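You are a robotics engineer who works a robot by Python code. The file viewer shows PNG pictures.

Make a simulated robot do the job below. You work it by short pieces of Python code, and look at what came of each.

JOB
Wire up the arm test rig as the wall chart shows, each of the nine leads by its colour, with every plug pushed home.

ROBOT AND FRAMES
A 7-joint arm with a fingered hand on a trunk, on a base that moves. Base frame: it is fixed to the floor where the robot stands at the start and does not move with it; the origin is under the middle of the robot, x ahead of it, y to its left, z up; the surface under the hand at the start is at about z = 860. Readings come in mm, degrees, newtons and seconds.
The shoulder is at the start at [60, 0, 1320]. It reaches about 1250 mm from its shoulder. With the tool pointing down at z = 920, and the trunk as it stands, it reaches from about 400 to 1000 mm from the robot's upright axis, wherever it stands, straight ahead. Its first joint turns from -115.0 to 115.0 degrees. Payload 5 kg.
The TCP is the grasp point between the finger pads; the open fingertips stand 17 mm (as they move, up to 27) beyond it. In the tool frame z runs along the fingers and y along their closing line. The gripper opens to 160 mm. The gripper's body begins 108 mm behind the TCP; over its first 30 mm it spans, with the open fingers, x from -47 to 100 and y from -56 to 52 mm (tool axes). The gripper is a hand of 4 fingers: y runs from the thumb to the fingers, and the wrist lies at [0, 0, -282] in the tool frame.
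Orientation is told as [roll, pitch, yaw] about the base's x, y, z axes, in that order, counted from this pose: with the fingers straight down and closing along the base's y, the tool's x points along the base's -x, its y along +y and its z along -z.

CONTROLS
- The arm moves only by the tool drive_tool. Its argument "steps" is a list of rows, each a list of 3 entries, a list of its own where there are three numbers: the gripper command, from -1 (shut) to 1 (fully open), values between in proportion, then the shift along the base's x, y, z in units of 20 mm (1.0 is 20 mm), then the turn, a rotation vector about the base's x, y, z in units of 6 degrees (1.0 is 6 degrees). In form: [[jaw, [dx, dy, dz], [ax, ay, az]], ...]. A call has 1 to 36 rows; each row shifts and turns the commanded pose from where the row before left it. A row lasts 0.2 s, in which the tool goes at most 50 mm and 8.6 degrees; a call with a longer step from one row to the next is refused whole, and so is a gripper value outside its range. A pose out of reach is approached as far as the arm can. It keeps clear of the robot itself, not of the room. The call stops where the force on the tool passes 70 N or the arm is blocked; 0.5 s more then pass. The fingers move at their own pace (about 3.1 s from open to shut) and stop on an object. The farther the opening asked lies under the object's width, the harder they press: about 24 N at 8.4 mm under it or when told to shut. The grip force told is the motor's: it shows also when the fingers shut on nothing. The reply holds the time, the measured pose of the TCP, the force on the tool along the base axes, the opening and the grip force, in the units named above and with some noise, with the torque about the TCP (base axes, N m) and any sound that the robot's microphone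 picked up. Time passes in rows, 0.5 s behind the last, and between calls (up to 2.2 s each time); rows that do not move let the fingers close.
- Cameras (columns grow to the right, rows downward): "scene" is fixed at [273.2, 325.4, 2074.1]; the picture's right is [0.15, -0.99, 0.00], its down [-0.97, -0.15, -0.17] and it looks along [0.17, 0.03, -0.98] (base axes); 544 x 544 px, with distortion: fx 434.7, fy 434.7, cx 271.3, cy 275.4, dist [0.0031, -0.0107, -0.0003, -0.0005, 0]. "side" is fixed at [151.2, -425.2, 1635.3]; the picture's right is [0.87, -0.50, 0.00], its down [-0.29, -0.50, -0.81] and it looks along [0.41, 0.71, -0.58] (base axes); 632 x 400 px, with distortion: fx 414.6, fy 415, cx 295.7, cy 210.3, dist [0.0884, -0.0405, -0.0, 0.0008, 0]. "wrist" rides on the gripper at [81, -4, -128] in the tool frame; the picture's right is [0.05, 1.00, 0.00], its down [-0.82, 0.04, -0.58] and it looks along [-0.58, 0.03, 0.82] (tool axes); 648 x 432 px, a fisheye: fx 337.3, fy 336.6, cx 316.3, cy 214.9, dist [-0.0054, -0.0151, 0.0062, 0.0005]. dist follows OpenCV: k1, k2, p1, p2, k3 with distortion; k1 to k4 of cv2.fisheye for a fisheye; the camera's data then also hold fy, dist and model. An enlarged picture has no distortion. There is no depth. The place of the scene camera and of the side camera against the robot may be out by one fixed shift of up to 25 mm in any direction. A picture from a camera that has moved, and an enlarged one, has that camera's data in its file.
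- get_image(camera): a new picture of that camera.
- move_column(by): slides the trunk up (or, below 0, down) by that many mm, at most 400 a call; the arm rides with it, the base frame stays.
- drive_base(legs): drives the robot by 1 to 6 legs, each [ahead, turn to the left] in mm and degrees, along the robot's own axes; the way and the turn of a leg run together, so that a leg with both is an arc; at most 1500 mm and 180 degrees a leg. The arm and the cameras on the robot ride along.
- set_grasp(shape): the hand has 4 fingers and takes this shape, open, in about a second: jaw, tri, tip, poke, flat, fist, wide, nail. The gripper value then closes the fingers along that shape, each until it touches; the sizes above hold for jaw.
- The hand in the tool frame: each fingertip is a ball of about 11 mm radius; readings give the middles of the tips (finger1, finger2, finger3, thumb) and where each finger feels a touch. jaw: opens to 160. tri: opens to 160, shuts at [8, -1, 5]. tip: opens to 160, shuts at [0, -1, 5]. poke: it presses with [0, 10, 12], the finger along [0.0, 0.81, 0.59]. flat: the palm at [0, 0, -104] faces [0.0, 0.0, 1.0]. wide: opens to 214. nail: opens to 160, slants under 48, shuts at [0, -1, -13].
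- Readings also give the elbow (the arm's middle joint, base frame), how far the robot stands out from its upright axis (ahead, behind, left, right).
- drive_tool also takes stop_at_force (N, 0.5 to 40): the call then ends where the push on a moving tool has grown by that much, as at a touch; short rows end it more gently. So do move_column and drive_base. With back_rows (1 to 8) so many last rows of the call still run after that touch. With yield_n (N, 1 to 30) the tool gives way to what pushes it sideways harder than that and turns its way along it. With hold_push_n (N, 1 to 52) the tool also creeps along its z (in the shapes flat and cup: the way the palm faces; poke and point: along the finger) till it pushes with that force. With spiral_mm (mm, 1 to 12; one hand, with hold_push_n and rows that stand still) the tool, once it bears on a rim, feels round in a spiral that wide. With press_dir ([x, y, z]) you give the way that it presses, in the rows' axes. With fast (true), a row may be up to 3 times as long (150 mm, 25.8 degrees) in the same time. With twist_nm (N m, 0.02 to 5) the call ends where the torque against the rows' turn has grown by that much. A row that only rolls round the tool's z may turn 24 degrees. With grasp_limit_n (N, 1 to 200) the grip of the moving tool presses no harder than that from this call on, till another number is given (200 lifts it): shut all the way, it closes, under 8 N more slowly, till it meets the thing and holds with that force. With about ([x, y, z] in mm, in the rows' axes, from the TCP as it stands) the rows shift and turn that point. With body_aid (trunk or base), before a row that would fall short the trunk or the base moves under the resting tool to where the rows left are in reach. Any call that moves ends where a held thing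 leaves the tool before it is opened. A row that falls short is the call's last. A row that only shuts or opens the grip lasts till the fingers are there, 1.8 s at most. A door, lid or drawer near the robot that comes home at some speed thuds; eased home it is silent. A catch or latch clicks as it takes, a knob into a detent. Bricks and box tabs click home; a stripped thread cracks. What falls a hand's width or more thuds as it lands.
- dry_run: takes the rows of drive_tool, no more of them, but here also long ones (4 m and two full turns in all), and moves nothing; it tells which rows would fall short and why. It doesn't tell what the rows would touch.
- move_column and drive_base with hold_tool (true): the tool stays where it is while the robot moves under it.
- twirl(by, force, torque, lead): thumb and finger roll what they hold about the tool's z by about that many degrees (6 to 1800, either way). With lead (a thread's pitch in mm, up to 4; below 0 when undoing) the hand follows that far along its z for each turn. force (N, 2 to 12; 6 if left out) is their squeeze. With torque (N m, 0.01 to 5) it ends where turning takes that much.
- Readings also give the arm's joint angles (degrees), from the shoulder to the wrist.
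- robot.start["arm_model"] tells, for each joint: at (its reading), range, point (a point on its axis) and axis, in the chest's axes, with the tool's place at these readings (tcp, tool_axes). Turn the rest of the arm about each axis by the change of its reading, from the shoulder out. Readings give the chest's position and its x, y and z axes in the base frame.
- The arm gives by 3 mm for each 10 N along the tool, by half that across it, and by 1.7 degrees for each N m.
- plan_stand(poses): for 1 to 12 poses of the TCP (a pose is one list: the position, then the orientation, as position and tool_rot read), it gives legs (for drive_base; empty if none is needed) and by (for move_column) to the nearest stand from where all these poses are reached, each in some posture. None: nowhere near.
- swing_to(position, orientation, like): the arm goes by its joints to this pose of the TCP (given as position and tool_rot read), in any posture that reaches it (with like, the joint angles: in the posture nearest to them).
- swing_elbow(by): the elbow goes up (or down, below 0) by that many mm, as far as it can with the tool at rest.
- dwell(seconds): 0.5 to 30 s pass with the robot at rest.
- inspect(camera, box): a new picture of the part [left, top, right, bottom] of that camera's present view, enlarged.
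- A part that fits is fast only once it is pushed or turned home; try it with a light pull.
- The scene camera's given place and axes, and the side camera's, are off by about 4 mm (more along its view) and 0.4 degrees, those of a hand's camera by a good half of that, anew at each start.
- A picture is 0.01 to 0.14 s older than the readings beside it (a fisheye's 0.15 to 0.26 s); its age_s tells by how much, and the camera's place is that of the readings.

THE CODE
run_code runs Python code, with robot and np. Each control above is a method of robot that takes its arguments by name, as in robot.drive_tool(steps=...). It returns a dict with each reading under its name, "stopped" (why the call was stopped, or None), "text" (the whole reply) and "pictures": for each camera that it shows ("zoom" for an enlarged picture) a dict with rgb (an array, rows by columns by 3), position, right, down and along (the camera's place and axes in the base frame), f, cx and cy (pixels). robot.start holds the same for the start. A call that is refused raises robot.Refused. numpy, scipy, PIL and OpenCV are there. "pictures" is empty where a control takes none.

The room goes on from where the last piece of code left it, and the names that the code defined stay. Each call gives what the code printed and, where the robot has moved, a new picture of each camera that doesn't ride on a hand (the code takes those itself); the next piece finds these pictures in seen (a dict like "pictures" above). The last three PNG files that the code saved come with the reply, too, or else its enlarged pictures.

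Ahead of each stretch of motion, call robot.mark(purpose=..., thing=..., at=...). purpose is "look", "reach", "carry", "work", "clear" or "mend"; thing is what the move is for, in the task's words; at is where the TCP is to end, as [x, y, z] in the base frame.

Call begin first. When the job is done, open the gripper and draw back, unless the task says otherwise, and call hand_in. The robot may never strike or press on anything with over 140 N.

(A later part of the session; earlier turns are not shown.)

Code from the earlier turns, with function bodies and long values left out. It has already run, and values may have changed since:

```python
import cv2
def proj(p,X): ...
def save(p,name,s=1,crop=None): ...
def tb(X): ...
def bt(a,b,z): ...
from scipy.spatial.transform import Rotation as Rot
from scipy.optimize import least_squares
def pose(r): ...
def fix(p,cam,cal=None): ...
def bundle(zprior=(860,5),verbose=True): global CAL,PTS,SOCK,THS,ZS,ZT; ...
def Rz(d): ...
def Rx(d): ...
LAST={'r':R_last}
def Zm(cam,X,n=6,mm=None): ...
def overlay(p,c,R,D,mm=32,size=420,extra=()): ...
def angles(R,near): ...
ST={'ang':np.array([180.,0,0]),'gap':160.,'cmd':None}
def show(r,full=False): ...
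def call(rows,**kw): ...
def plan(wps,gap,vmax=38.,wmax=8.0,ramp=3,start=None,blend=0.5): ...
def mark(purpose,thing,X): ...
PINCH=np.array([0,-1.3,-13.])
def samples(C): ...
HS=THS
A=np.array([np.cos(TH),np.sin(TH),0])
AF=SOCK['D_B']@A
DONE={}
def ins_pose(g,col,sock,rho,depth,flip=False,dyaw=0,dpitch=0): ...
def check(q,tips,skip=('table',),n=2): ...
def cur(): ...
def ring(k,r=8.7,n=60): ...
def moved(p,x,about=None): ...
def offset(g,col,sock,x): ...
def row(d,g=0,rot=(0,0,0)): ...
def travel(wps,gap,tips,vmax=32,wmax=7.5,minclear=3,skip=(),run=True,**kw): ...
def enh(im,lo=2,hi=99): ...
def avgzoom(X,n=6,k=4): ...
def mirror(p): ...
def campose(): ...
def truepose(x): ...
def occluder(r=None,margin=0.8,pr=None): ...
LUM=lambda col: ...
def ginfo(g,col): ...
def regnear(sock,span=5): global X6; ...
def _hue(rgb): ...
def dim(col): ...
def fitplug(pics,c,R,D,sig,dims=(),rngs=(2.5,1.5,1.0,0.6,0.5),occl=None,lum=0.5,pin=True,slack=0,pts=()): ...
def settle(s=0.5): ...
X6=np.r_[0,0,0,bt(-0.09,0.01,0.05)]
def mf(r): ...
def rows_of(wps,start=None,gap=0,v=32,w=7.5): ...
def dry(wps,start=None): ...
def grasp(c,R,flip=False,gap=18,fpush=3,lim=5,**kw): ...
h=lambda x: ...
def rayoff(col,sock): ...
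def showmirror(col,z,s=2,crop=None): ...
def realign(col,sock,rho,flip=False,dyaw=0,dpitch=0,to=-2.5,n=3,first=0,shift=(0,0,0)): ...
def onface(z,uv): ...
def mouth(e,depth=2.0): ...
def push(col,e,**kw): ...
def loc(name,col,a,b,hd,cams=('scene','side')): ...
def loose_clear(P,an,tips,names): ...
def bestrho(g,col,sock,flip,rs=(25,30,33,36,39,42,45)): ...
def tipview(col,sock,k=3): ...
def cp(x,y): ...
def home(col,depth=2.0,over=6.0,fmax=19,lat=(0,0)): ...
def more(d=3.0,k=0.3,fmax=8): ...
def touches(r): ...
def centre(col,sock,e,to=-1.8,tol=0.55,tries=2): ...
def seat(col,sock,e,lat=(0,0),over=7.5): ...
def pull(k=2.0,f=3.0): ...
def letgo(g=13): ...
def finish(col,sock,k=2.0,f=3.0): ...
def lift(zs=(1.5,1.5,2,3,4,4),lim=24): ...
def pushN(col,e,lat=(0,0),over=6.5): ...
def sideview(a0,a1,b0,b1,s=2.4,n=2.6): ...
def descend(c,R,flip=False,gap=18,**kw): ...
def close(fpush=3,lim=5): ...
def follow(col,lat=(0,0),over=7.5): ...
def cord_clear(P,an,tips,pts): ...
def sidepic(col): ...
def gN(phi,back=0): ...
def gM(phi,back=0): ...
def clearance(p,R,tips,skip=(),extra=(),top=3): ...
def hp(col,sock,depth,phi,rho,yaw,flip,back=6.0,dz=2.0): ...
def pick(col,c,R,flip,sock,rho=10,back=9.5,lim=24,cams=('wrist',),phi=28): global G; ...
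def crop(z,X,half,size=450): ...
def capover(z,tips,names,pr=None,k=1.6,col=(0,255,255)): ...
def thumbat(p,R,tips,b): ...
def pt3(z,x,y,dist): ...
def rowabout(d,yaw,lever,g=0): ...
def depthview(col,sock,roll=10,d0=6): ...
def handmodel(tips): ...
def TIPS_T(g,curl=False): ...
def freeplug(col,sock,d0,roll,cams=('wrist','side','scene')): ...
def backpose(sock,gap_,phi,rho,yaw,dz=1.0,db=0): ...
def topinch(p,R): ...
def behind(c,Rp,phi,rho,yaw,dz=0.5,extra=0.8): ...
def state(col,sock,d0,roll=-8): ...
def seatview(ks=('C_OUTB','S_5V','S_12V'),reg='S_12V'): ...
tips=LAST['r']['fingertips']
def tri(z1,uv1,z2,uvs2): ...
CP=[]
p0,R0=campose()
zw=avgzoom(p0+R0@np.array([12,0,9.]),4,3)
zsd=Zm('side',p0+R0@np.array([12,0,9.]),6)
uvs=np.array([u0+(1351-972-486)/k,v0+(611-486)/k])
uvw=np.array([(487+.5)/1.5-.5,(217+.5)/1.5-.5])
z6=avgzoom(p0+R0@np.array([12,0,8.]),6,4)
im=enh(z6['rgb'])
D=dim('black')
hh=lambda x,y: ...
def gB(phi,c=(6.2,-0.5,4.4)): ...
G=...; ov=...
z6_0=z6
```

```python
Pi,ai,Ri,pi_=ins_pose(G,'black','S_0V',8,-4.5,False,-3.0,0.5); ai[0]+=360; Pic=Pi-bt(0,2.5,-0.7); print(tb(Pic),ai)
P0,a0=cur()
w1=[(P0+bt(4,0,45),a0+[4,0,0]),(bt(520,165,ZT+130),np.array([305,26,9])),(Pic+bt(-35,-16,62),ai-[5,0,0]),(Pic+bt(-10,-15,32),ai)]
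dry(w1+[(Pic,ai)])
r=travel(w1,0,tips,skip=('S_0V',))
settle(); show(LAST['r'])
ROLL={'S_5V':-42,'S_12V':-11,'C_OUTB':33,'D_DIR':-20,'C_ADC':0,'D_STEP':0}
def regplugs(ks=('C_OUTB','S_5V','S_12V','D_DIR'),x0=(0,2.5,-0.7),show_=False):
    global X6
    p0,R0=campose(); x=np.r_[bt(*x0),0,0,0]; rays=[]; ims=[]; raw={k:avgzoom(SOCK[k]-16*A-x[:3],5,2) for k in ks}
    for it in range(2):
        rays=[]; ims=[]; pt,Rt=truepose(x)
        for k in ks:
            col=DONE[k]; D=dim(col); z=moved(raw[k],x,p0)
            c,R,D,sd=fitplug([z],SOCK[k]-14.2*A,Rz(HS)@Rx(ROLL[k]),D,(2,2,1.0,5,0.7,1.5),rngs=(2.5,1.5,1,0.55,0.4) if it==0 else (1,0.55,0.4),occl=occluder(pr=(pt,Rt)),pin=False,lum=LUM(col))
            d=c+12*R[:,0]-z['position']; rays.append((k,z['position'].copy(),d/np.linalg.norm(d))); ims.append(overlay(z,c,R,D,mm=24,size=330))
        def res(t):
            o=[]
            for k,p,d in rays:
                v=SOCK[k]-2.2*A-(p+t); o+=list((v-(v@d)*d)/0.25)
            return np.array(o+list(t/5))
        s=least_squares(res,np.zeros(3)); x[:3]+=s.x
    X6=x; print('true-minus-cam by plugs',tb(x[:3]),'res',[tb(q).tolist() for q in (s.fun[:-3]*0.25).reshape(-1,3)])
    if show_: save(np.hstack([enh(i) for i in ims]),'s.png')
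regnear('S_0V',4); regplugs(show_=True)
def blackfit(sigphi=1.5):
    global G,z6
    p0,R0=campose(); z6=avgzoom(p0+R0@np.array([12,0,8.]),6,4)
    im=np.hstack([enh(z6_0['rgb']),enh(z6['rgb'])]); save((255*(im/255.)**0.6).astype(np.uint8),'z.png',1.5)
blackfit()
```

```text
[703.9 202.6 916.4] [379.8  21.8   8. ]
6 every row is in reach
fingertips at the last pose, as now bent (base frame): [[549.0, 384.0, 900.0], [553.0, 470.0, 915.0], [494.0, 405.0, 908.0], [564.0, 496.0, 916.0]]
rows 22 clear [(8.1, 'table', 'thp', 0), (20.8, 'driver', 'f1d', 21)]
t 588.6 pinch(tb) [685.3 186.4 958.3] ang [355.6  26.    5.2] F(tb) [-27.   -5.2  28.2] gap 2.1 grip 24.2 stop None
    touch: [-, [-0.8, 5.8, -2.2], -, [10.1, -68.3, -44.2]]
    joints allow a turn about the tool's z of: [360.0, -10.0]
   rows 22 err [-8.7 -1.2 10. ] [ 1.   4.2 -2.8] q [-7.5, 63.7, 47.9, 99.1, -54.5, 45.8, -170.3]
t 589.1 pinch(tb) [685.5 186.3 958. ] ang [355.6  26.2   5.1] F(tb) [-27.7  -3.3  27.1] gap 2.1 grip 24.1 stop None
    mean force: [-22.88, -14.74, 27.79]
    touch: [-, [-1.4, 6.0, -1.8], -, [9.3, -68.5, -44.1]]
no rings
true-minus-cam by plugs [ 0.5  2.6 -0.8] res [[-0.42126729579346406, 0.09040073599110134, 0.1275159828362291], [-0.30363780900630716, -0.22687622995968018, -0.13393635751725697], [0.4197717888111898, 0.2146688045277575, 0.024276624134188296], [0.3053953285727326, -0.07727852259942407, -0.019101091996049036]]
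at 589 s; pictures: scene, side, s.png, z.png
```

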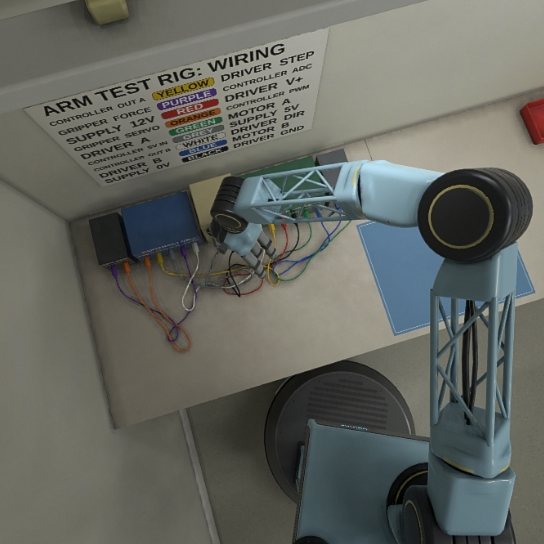

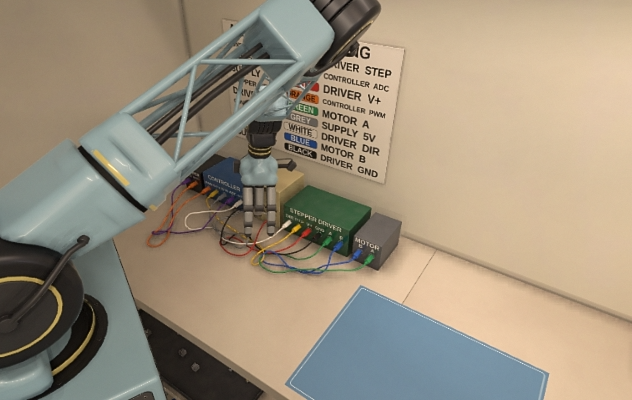

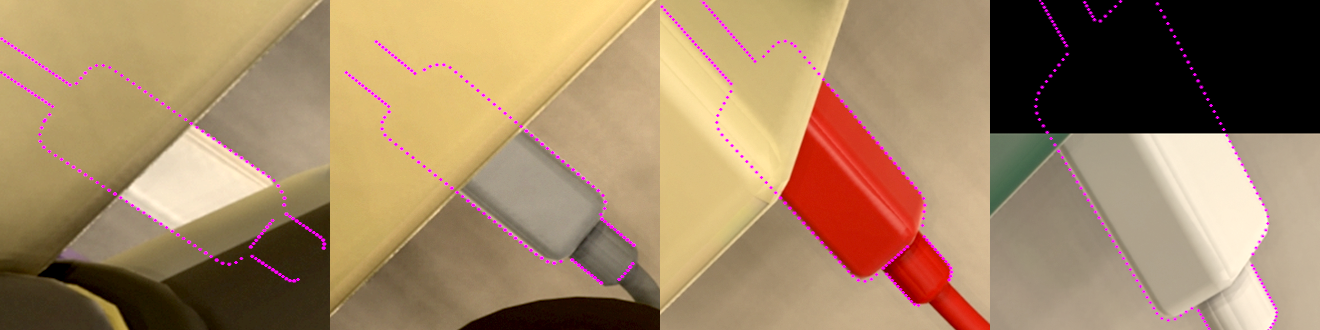

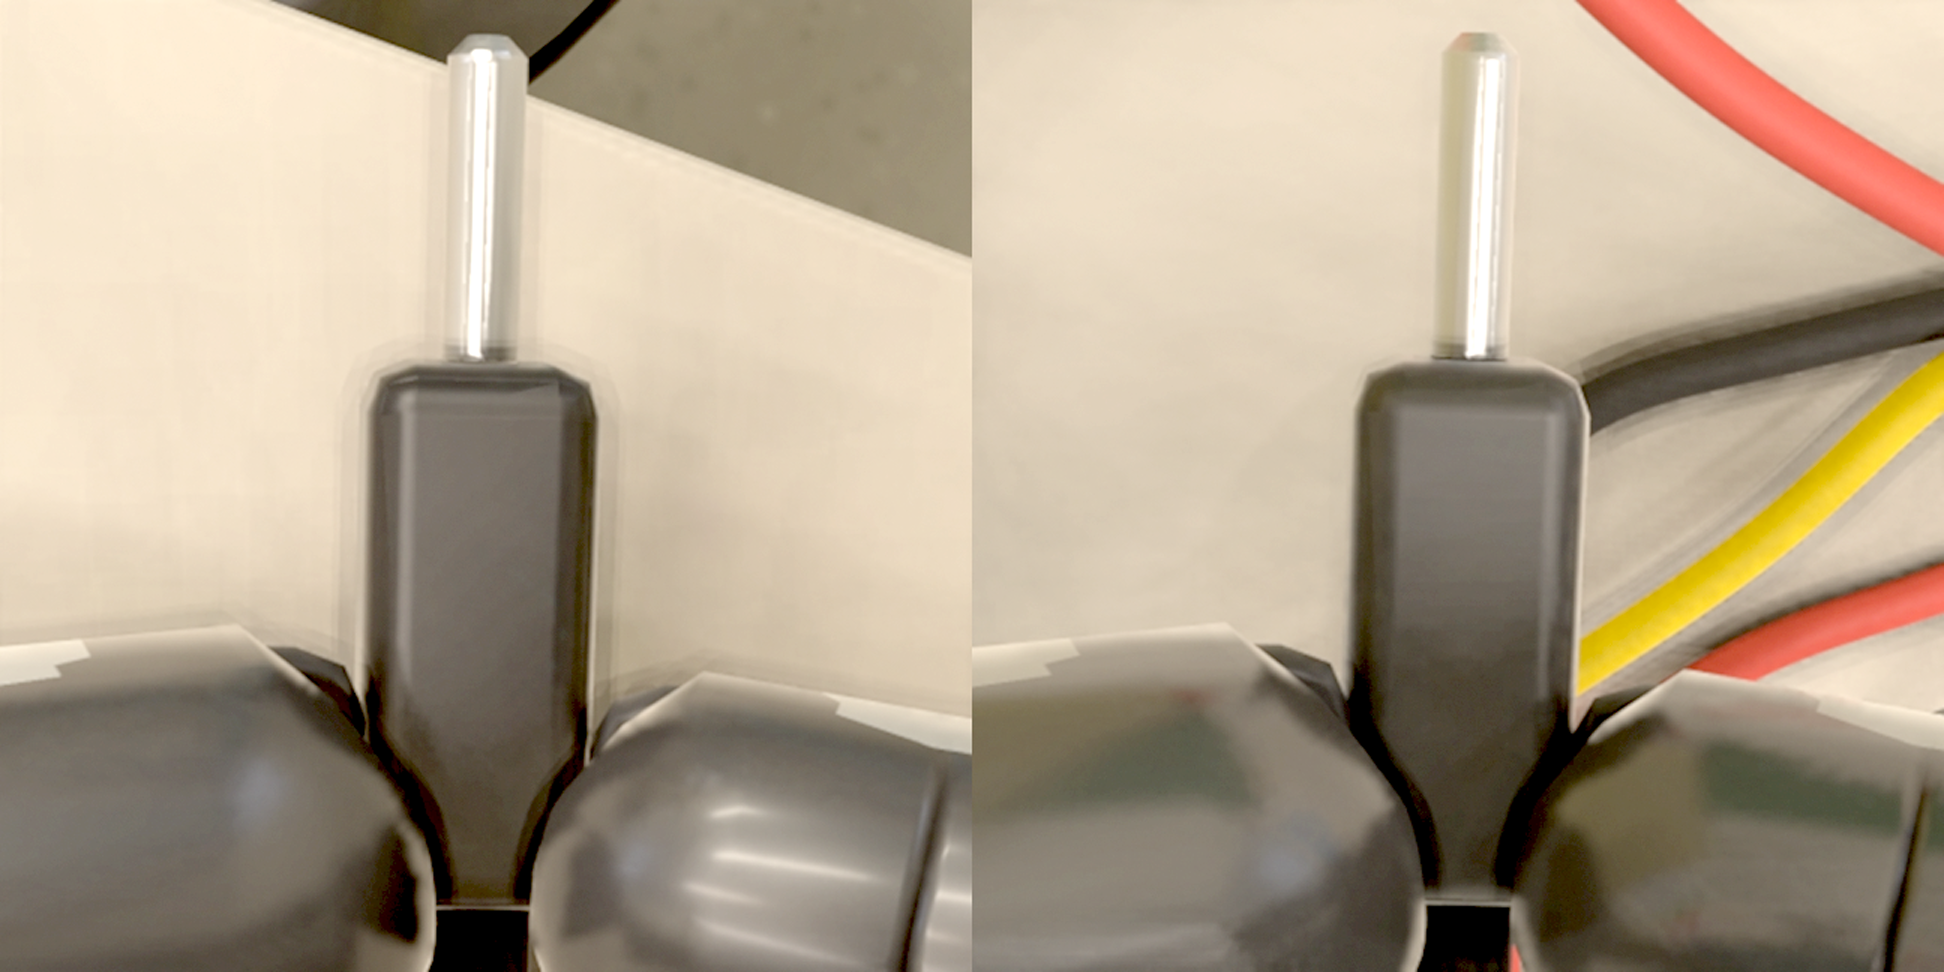

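```python
Rpick=R0.copy(); R0=np.diag([-1.,1,-1])
p_,R_=pose(LAST['r']); pc_,Rc_=campose(); err=np.degrees(Rot.from_matrix(R_@Rc_.T).magnitude()); print('orientation check, deg',err,p_-pc_)
ST['ang']=angles(R_,np.array([340,5,0.])); print(tb(cur()[0]),cur()[1]-[HS,0,0],clearance(p_,R_,LAST['r']['fingertips'],top=5))
if err<1.5:
    mark('mend','thumb pressing on the supply box',cur()[0]+bt(-22,-3,22))
    r=call([row((-6,-1,6)),row((-7,-1,7)),row((-6,-1,6)),row((-3,0,3))]+[row((0,0,0))]*3); show(r); print(mf(r),tb(r['elbow']))
    z=Zm('side',SOCK['S_12V']-40*A+[0,0,40],3); save(enh(z['rgb']),'s.png',2)
```

```text
orientation check, deg 0.18930058900864843 [-1.6 -0.7  0.5]
[692.7 183.2 959.5] [315.2  -6.2  -1.7] [(4.0, 'supply', 'thp'), (49.9, 'S_12V', 'thd'), (51.4, 'S_12Vr', 'thd'), (52.7, 'S_5V', 'thm'), (52.9, 'ctrl', 'thp')]
t 590.5 pinch(tb) [678.9 181.  971.3] ang [313.4  -7.8   3.1] F(tb) [0.7 0.6 0.1] gap 3.1 grip 11.0 stop None
    mean force: [-0.29, -0.28, 0.06]
    touch: [-, [-1.3, 5.4, -2.6], -, [0.8, -6.8, -1.4]]
    joints allow a turn about the tool's z of: [360.0, -10.0]
[-0.4 -0.1  0.1] [ 500.6 -134.2 1520.3]
at 591 s; pictures: scene, side, s.png
```

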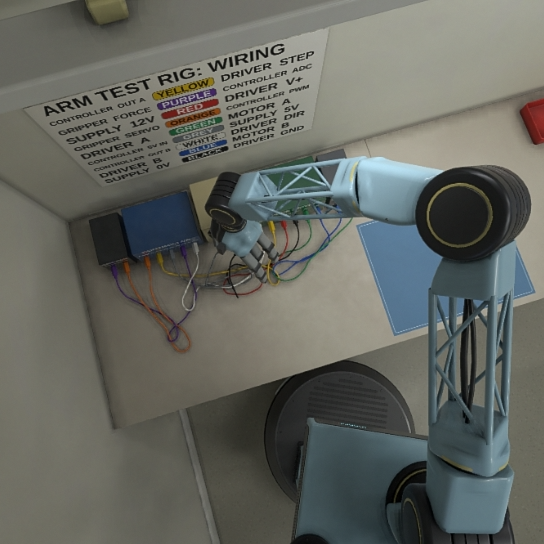

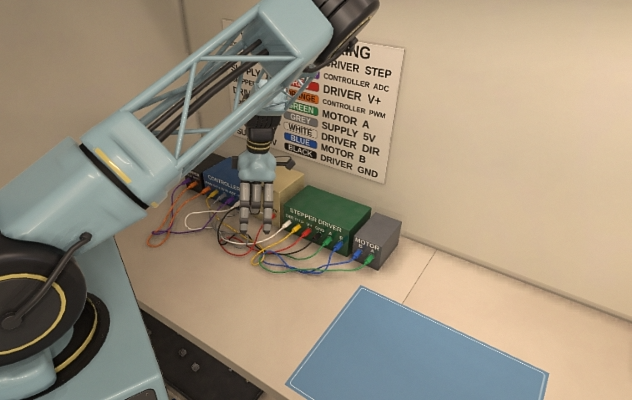

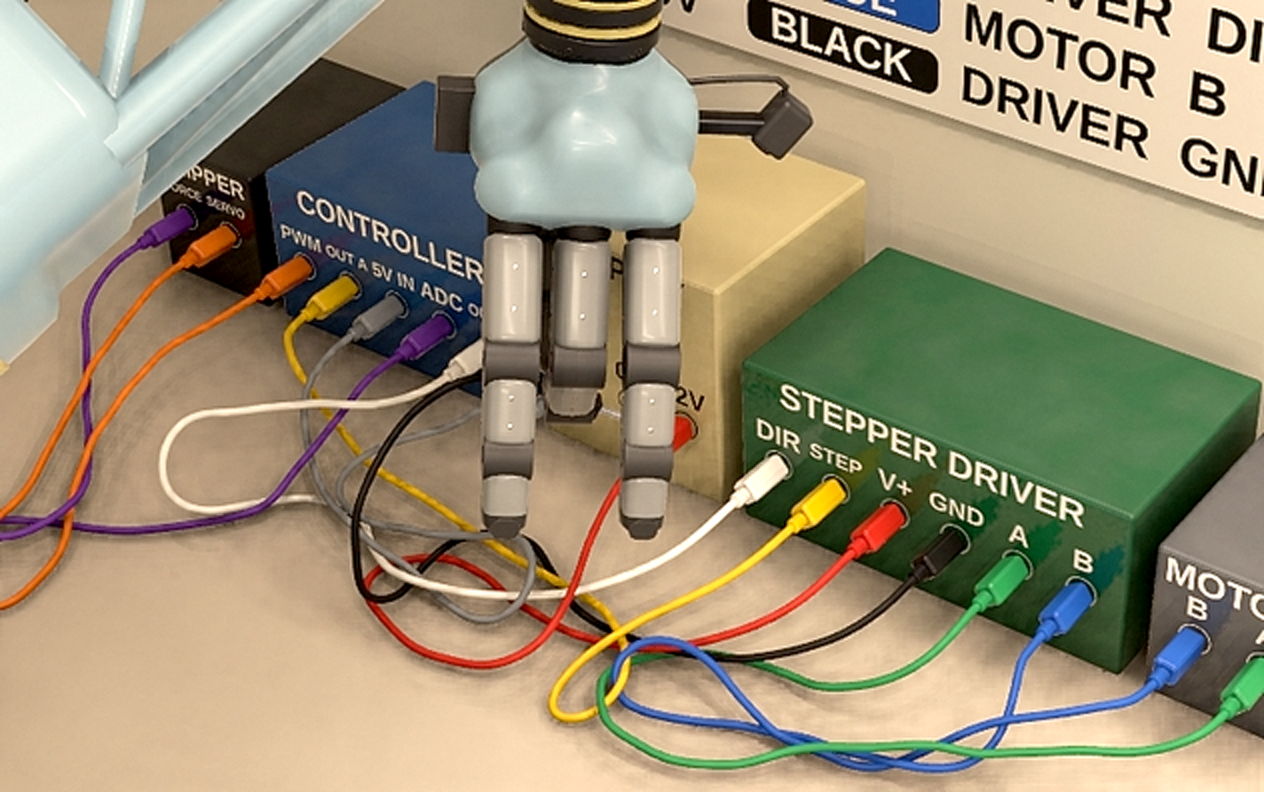

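```python
pc_,Rc_=campose(); z6=avgzoom(pc_+Rc_@np.array([12,0,8.]),6,4); D=dim('black')
for ph in (19,21,23):
    g=gB(ph); pts=[(z6,[30,0,0],hh(505,36),1.5)]
    c,Rp,D_,sd=fitplug([z6],pc_+Rc_@g[0],Rc_@g[1],D,(2,1,2,3,0.1,2),rngs=(1,0.55,0.4,0.3),occl=occluder(),pts=pts,lum=1.0)
    g=(Rc_.T@(c-pc_),Rc_.T@Rp); print(ginfo(g,'black'),[np.round(proj(p,c+Rp@np.array(P))-uv,1).tolist() for p,P,uv,s_ in pts],'nail contact',np.round(g[1].T@(np.array([-0.3,0,-2.2])-g[0]),1))
    if ph==21: G=g; ov=enh(overlay(z6,c,Rp,D,mm=36,size=700)); cB,RB=c,Rp
zsd=Zm('side',cB,6); zsd['rgb']=np.mean([Zm('side',cB,6)['rgb'] for _ in range(4)],0).round().astype(np.uint8)
save(np.hstack([ov,enh(overlay(zsd,cB,RB,D,mm=36,size=700))]),'z.png'); im=enh(z6['rgb']); save((255*(im/255.)**0.6).astype(np.uint8),'s.png',1.5)
Pi,ai,Ri,pi_=ins_pose(G,'black','S_0V',8,-4.5,False,-3.0,0.5); ai[0]+=360; Pic=Pi-bt(0,2.5,-0.7); print(tb(Pic),ai)
P0,a0=cur(); tips=LAST['r']['fingertips']
w2=[(P0+bt(-8,3,2),a0*0.5+ai*0.5+[-4,4,0]),(Pic+bt(-10,-15,32),ai)]
dry(w2+[(Pic,ai),(Pic+10*A,ai)]); travel(w2,0,tips,skip=('S_0V',),run=False)
```

```text
centre [5.5, -0.0, 6.5] tip [33.8, -0.5, 16.2] phi 19.0 delta -1.0 [[-0.3, -0.5]] nail contact [-8.3  0.   6.3]
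centre [5.5, 0.1, 6.4] tip [33.5, -0.5, 17.1] phi 21.0 delta -1.1 [[-0.4, 0.0]] nail contact [-8.5  0.2  5.9]
centre [5.5, -0.1, 6.4] tip [33.1, -0.4, 18.1] phi 23.0 delta -0.7 [[0.1, 0.9]] nail contact [-8.7 -0.1  5.6]
[703.9 202.5 916.7] [381.1  21.7   8. ]
3 every row is in reach
fingertips at the last pose, as now bent (base frame): [[626.0, 412.0, 923.0], [565.0, 475.0, 915.0], [576.0, 388.0, 901.0], [555.0, 500.0, 914.0]]
rows 10 clear [(18.0, 'supply', 'thp', 0), (18.7, 'driver', 'f1d', 9)]
NOT RUN every row is in reach
at 591 s; pictures: scene, side, z.png, s.png
```

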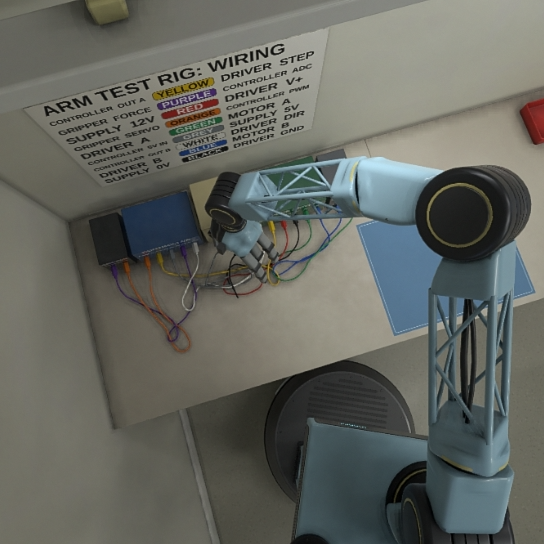

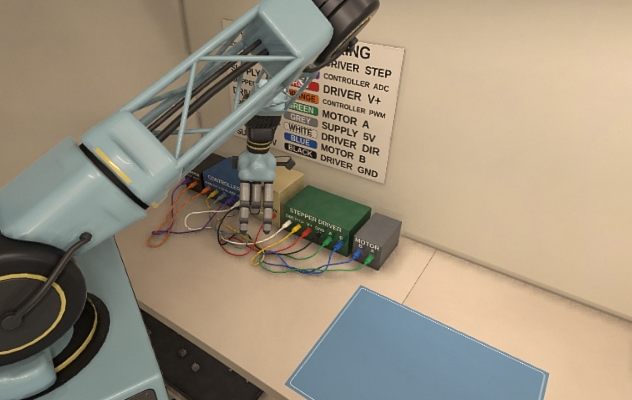

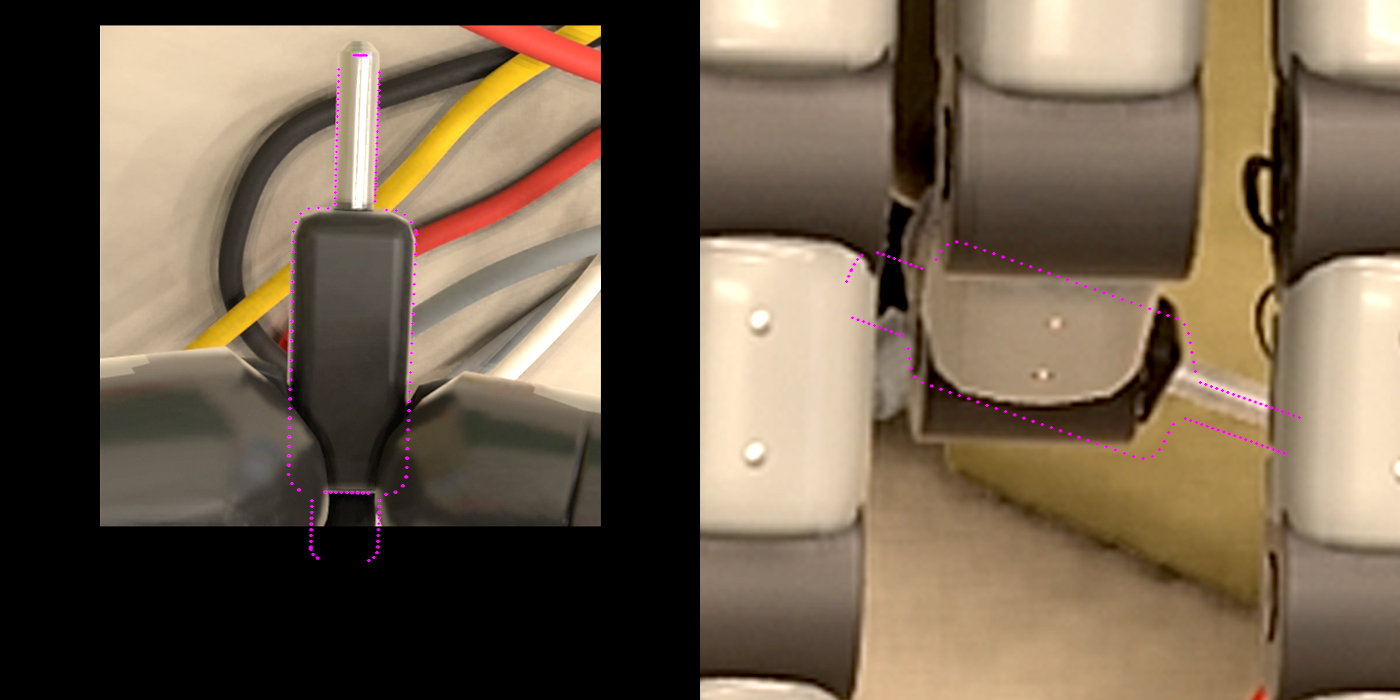

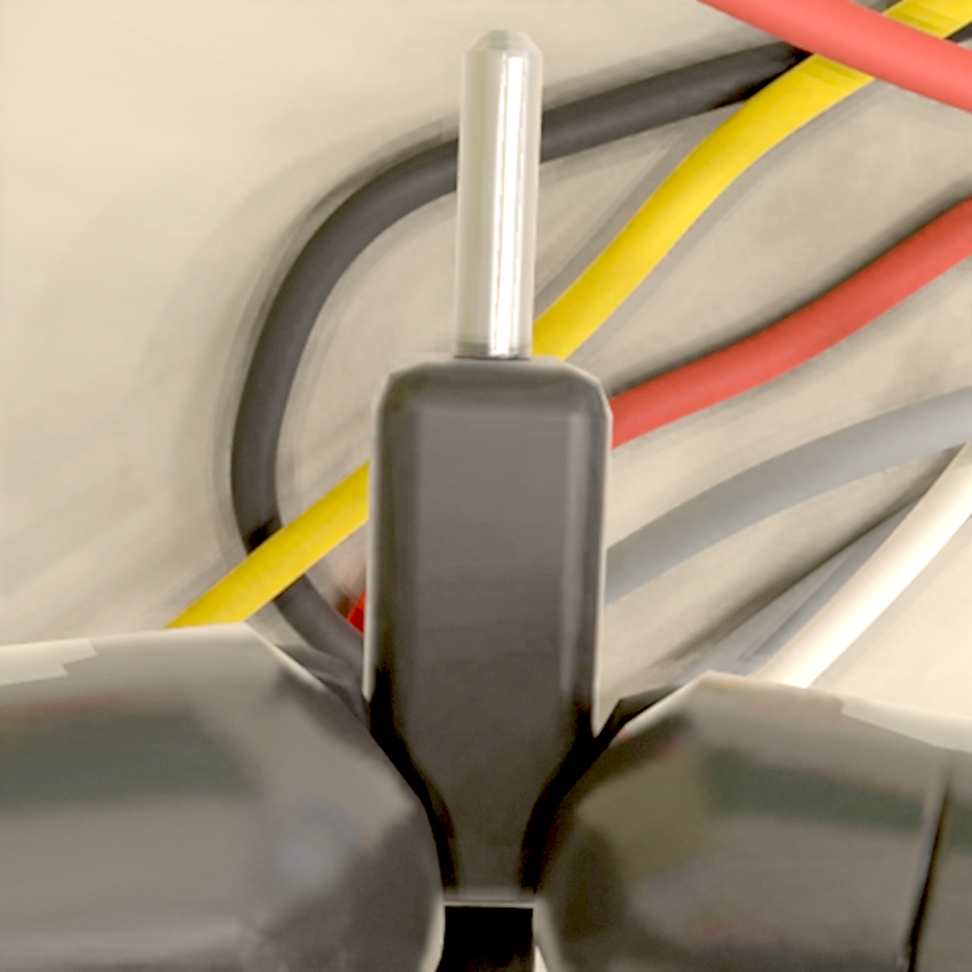

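```python
G=(G[0],Rot.from_rotvec([0,-np.radians(0.5),0]).as_matrix()@G[1]); print(ginfo(G,'black'))
mark('carry','black plug to supply 0V',Pic)
r=travel(w2,0,tips,skip=('S_0V',),wmax=6.0)
settle(); show(LAST['r']); pc_,Rc_=campose(); print('check',np.degrees(Rot.from_matrix(pose(LAST['r'])[1]@Rc_.T).magnitude()))
regnear('S_0V',4); regplugs(show_=True); e=offset(G,'black','S_0V',X6)
save(enh(robot.get_image(camera='wrist')['pictures']['wrist']['rgb']),'z.png',2)
```

```text
centre [5.5, 0.1, 6.4] tip [33.4, -0.5, 17.4] phi 21.5 delta -1.1
rows 12 clear [(17.4, 'supply', 'thp', 0), (18.7, 'driver', 'f1d', 11)]
t 593.4 pinch(tb) [694.5 187.7 947.9] ang [355.9  21.7   8.5] F(tb) [ 0.4  0.  -0.4] gap 1.2 grip 10.7 stop None
    touch: [-, [-1.1, 4.8, -2.2], -, [0.1, -6.9, -1.6]]
    joints allow a turn about the tool's z of: [340.0, 0.0]
   rows 12 err [ 0.6  0.3 -0.8] [0.1 0.1 0.5] q [-23.5, 55.6, 34.0, 111.5, -95.2, 42.1, -164.3]
t 593.9 pinch(tb) [694.6 187.8 947.7] ang [355.8  21.8   8.5] F(tb) [ 0.  -0.1  0.8] gap 1.9 grip 11.3 stop None
    mean force: [0.17, -0.02, -0.32]
    touch: [-, [-0.4, 5.4, -1.6], -, [0.1, -7.6, -3.0]]
check 0.42659119176013016
true-minus-cam(tb) [0.89, 2.03, -0.02] [0.01, -0.01, 0.02] sd [0.37, 0.27, 1.98] S_0V:0.53/0.1
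true-minus-cam by plugs [ 1.   1.9 -0.7] res [[-0.3692185424116549, -0.21090398083976036, -0.13278713294920408], [-0.25717965311791596, 0.1884578823280735, -0.003994206505439024], [0.26319359997853986, 0.2712430848311672, -0.04149290836093655], [0.3634923757457118, -0.24882713775491808, 0.1783265045595499]]
tip-socket (a,b,z) [-13.52, -15.46, 31.23] yaw -3.5 pitch 0.3
at 594 s; pictures: scene, side, s.png, z.png
```

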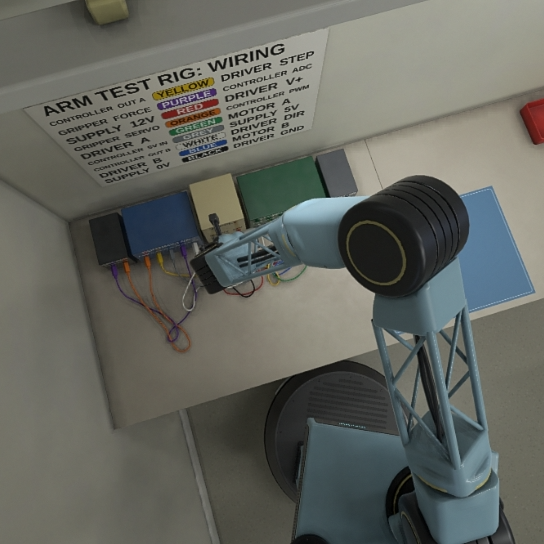

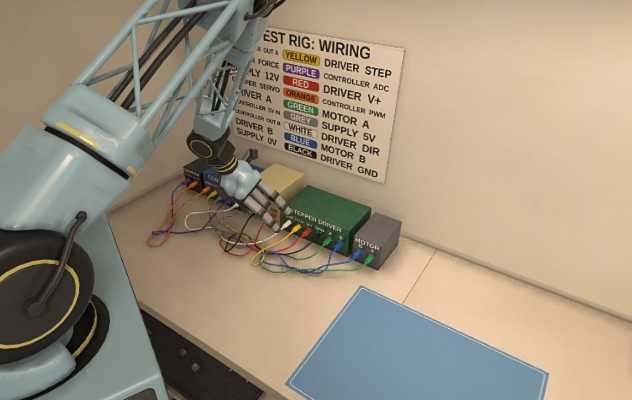

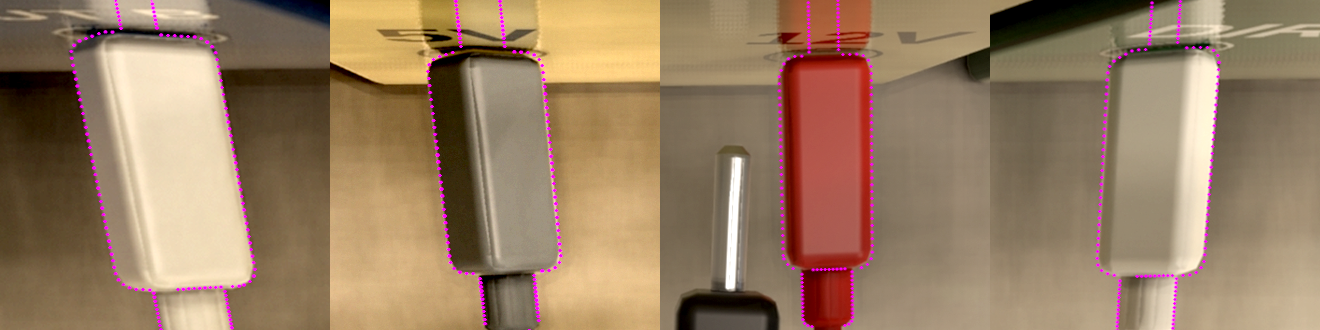

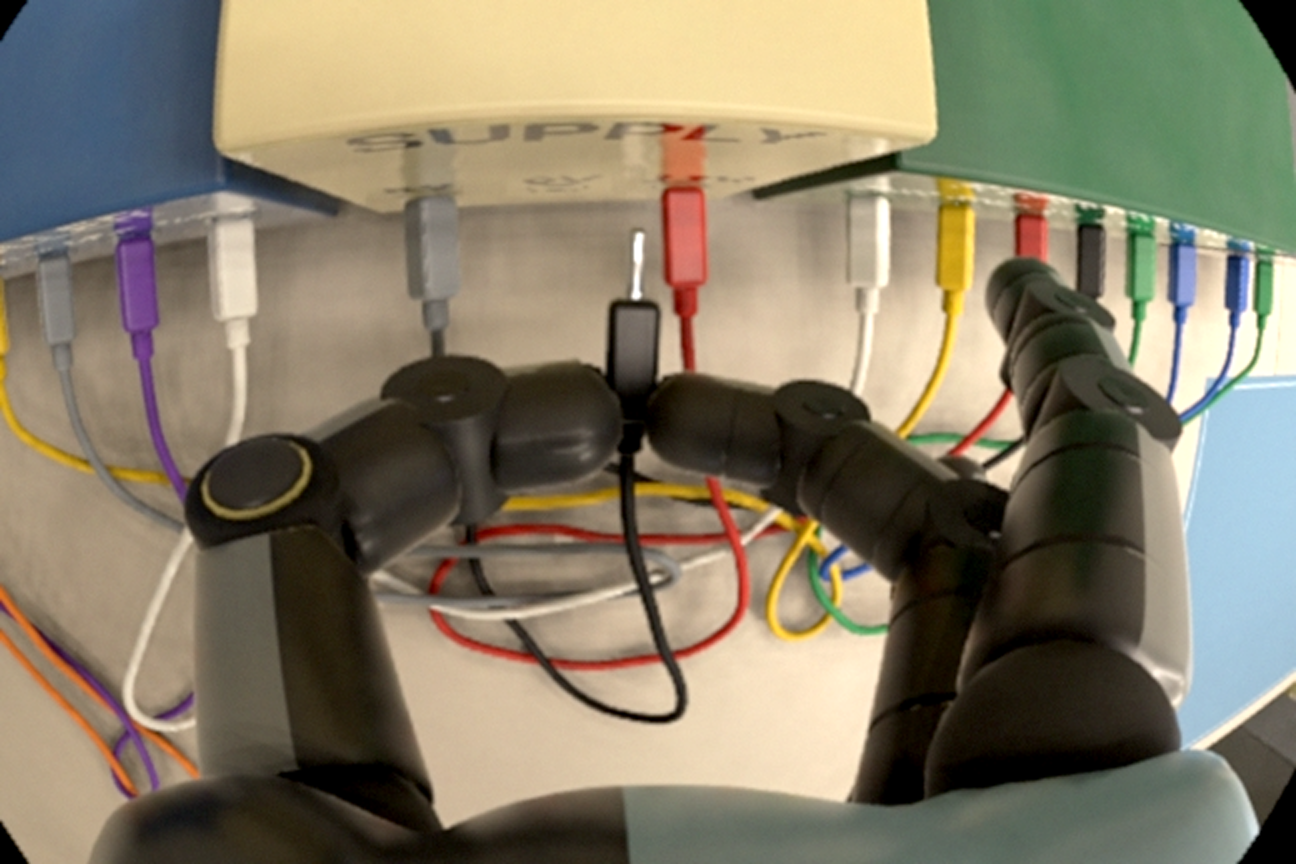

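```python
def blackfit(phi=21.5,sp=0.1):
    global G,z6
    pc_,Rc_=campose(); z6=avgzoom(pc_+Rc_@np.array([12,0,8.]),6,4); D=dim('black'); g=(G[0],gN(phi)[1]@Rz(0))
    c,Rp,D_,sd=fitplug([z6],pc_+Rc_@G[0],Rc_@G[1],D,(1.5,1,1.0,3,sp,2),rngs=(1.5,1,0.55,0.4,0.3),occl=occluder(),lum=1.0)
    G=(Rc_.T@(c-pc_),Rc_.T@Rp); print(ginfo(G,'black'),np.round(sd,2).tolist())
    im=enh(z6['rgb']); im=cv2.resize((255*(im/255.)**0.6).astype(np.uint8),None,fx=1.5,fy=1.5,interpolation=cv2.INTER_CUBIC)
    for P in ([30,0,0],[-13.95,0,4.45]):
        u,v=(proj(z6,c+Rp@np.array(P))+.5)*1.5-.5; cv2.circle(im,(int(round(u)),int(round(v))),3,(255,0,255),-1); print('   model px',round(u),round(v))
    return im
Gprev=G; im=blackfit(); 
Pi,ai,Ri,pi_=ins_pose(G,'black','S_0V',8,-4.0,False,-3.5,0.3); ai[0]+=360; pc_,Rc_=campose(); P0,a0=cur()
Pic=P0+(Pi-(truepose(X6)[0]+Rc_@PINCH)); print(tb(Pic),ai-[HS,0,0])
w=[(Pic+bt(-1,-12,15),ai),(Pic,ai)]
rows,q=plan(w,0,vmax=8); print(len(rows),check(q[1:]+np.r_[X6[:3],0,0,0],tips,skip=('S_0V',)))
r=call(rows+[row((0,0,0))]*3,stop_at_force=3); show(r); print(mf(r))
regplugs(show_=True); im2=blackfit(); e=offset(G,'black','S_0V',X6); print(clearance(*truepose(X6),LAST['r']['fingertips'],skip=('S_0V',),top=4))
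save(np.hstack([im,im2]),'z.png')
```

```text
centre [4.0, 0.3, 8.9] tip [31.9, 0.3, 19.9] phi 21.5 delta -0.1 [0.08, 0.1, 0.4, 1.25, 0.1, 0.29]
   model px 517 50
   model px 476 903
[704.6 203.5 919.4] [356.3  21.8   8. ]
7 [(5.2, 'driver', 'f1d', 4), (5.4, 'S_5Vr', 'thd', 6)]
t 596.3 pinch(tb) [705.9 203.5 920. ] ang [356.5  21.9   7.7] F(tb) [-0.1 -0.9  1.2] gap 1.9 grip 10.6 stop None
    mean force: [0.04, -0.92, 1.56]
    touch: [-, [-0.9, 5.8, -1.8], -, [-0.2, -7.2, -2.7]]
    joints allow a turn about the tool's z of: [360.0, -10.0]
[-0.4 -0.8  1.6]
true-minus-cam by plugs [ 0.7  1.9 -1. ] res [[-0.34123548332506587, -0.02900504763266026, -0.03061301503589675], [-0.06266868374442496, 0.06618902106470897, 0.00012935057847585085], [0.21573669574012452, -0.051447817307255034, 0.03089315669978987], [0.18827232971208158, 0.014491500335312126, -0.0018439788385364864]]
centre [3.7, 0.3, 9.4] tip [31.6, -0.2, 20.4] phi 21.5 delta -0.9 [0.07, 0.09, 0.37, 1.14, 0.1, 0.27]
   model px 509 52
   model px 480 902
tip-socket (a,b,z) [-2.42, 0.17, -1.16] yaw -2.8 pitch 0.4
[(4.2, 'S_5Vr', 'thd'), (5.5, 'driver', 'f1d'), (6.6, 'S_5V', 'thd'), (8.6, 'D_DIR', 'f1d')]
at 596 s; pictures: scene, side, s.png, z.png
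```

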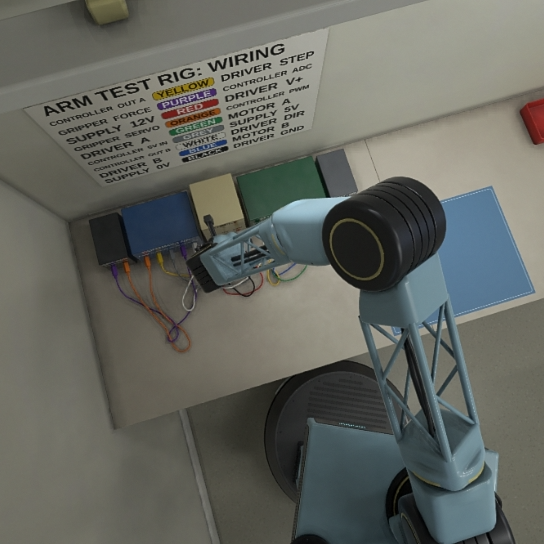

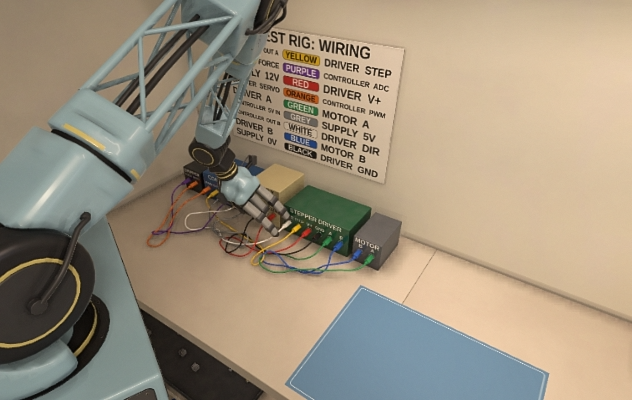

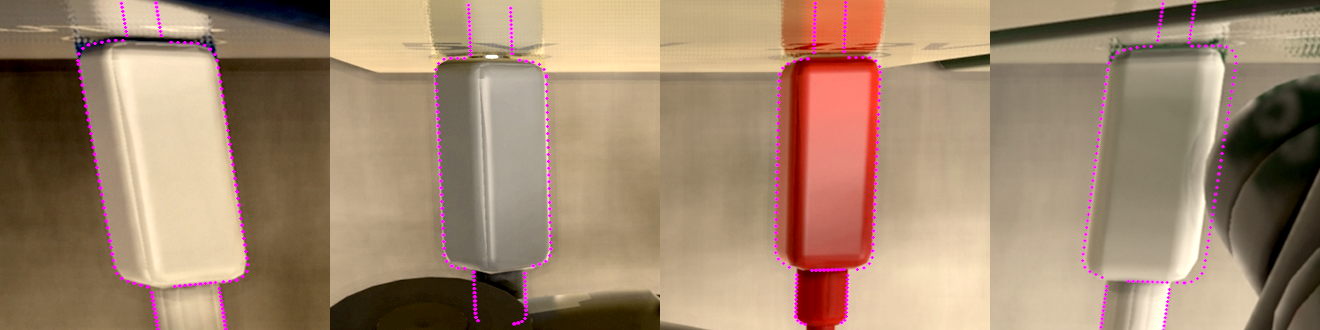

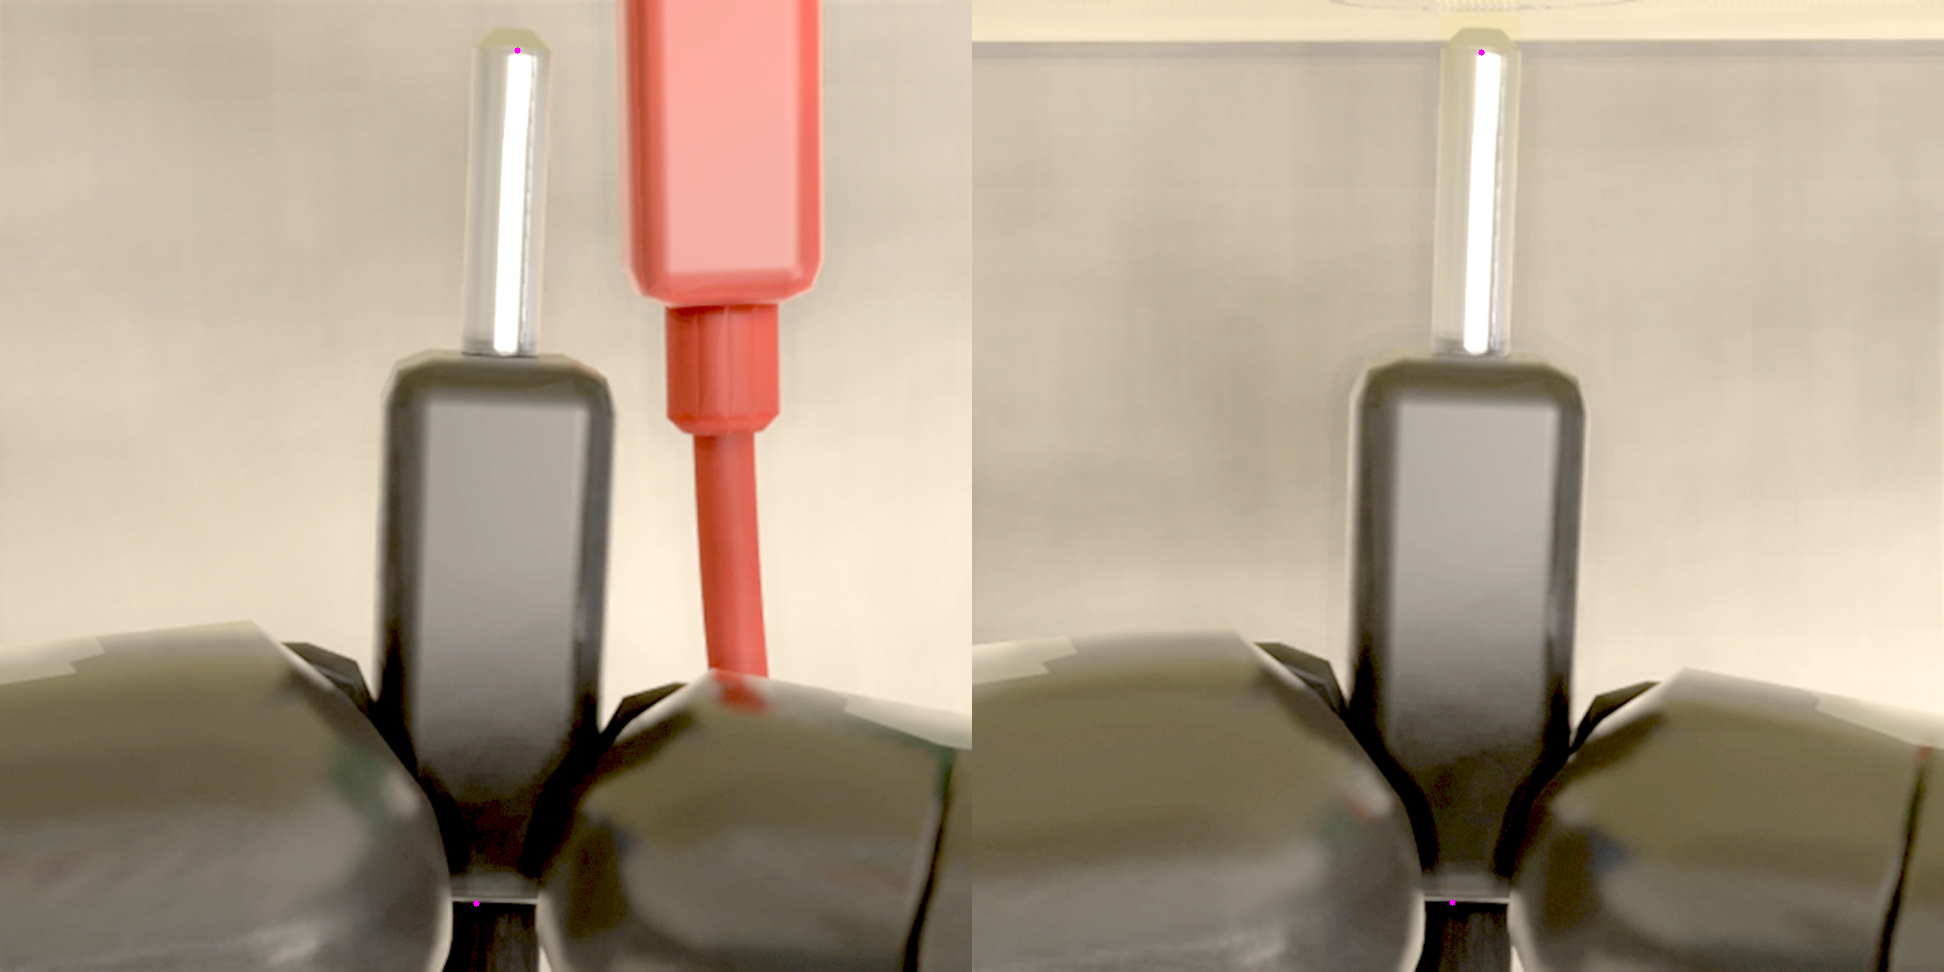

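```python
print(LAST['r']['wrist_torque'],tb(np.array(LAST['r']['wrist_torque'])*1000))
def blackfit(tip,rear=None):
    global G
    pc_,Rc_=campose(); D=dim('black'); pts=[(z6,[30,0,0],hh(*tip),0.5)]+([(z6,[-13.95,0,4.45],hh(*rear),1.0)] if rear else [])
    c,Rp,D_,sd=fitplug([z6],pc_+Rc_@Gprev[0],Rc_@Gprev[1],D,(1.5,1,1.5,3,0.1,2),rngs=(1,0.55,0.4,0.3),occl=occluder(),pts=pts,lum=1.0)
    G=(Rc_.T@(c-pc_),Rc_.T@Rp); print(ginfo(G,'black'),[np.round(proj(p,c+Rp@np.array(P))-uv,1).tolist() for p,P,uv,s_ in pts])
blackfit((509,29),(492,900)); e=offset(G,'black','S_0V',X6); print('camera-pose pinch',tb(campose()[0]+campose()[1]@PINCH))
def tipzoom(col,sock):
    pt,Rt=truepose(X6); z=moved(avgzoom(SOCK[sock]-X6[:3]-1*A,6,4),X6,campose()[0]); D=dim(col); c=pt+Rt@G[0]; R=Rt@G[1]; u,v=proj(z,SOCK[sock]); k=3.6; M=np.array([[k,0,400-k*u],[0,k,300-k*v]])
    im=cv2.warpAffine(enh(z['rgb']),M,(800,600),flags=cv2.INTER_CUBIC); th=np.linspace(0,2*np.pi,14,endpoint=False); L=D['hl']+D['pl']; ch=1.1
    P=np.vstack([np.stack([0*th+L,(D['pr']-ch*0.85)*np.cos(th),(D['pr']-ch*0.85)*np.sin(th)],-1),np.stack([0*th+L-ch,D['pr']*np.cos(th),D['pr']*np.sin(th)],-1)])
    for zz,cl,X in ((z,(255,0,255),c+P@R.T),(mirror(z),(255,0,0),c+P@R.T),(z,(0,255,255),ring(sock,7.6,16))):
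        for q in proj(zz,X)*k+M[:,2]: cv2.circle(im,(int(q[0]*16),int(q[1]*16)),16,cl,-1,cv2.LINE_AA,4)
    return im
z=avgzoom(SOCK['S_5V']-24*A-X6[:3],4.5,3); im=enh(z['rgb']); im=(255*(im/255.)**0.7).astype(np.uint8)
save(np.hstack([tipzoom('black','S_0V'),cv2.resize(im,(600,600))]),'z.png')
z=Zm('side',SOCK['S_0V']-35*A+[0,0,10],6); save(enh(z['rgb']),'s.png',1.8)
```

```text
[0.03, 0.02, 0.01] [35.7  5.3 10. ]
centre [5.8, 0.5, 6.5] tip [33.7, -0.3, 17.4] phi 21.5 delta -1.5 [[-0.4, 0.2], [-1.0, 0.8]]
tip-socket (a,b,z) [-1.5, 0.76, 2.37] yaw -2.2 pitch 0.3
camera-pose pinch [705.8 203.7 919.2]
at 596 s; pictures: z.png, s.png
```

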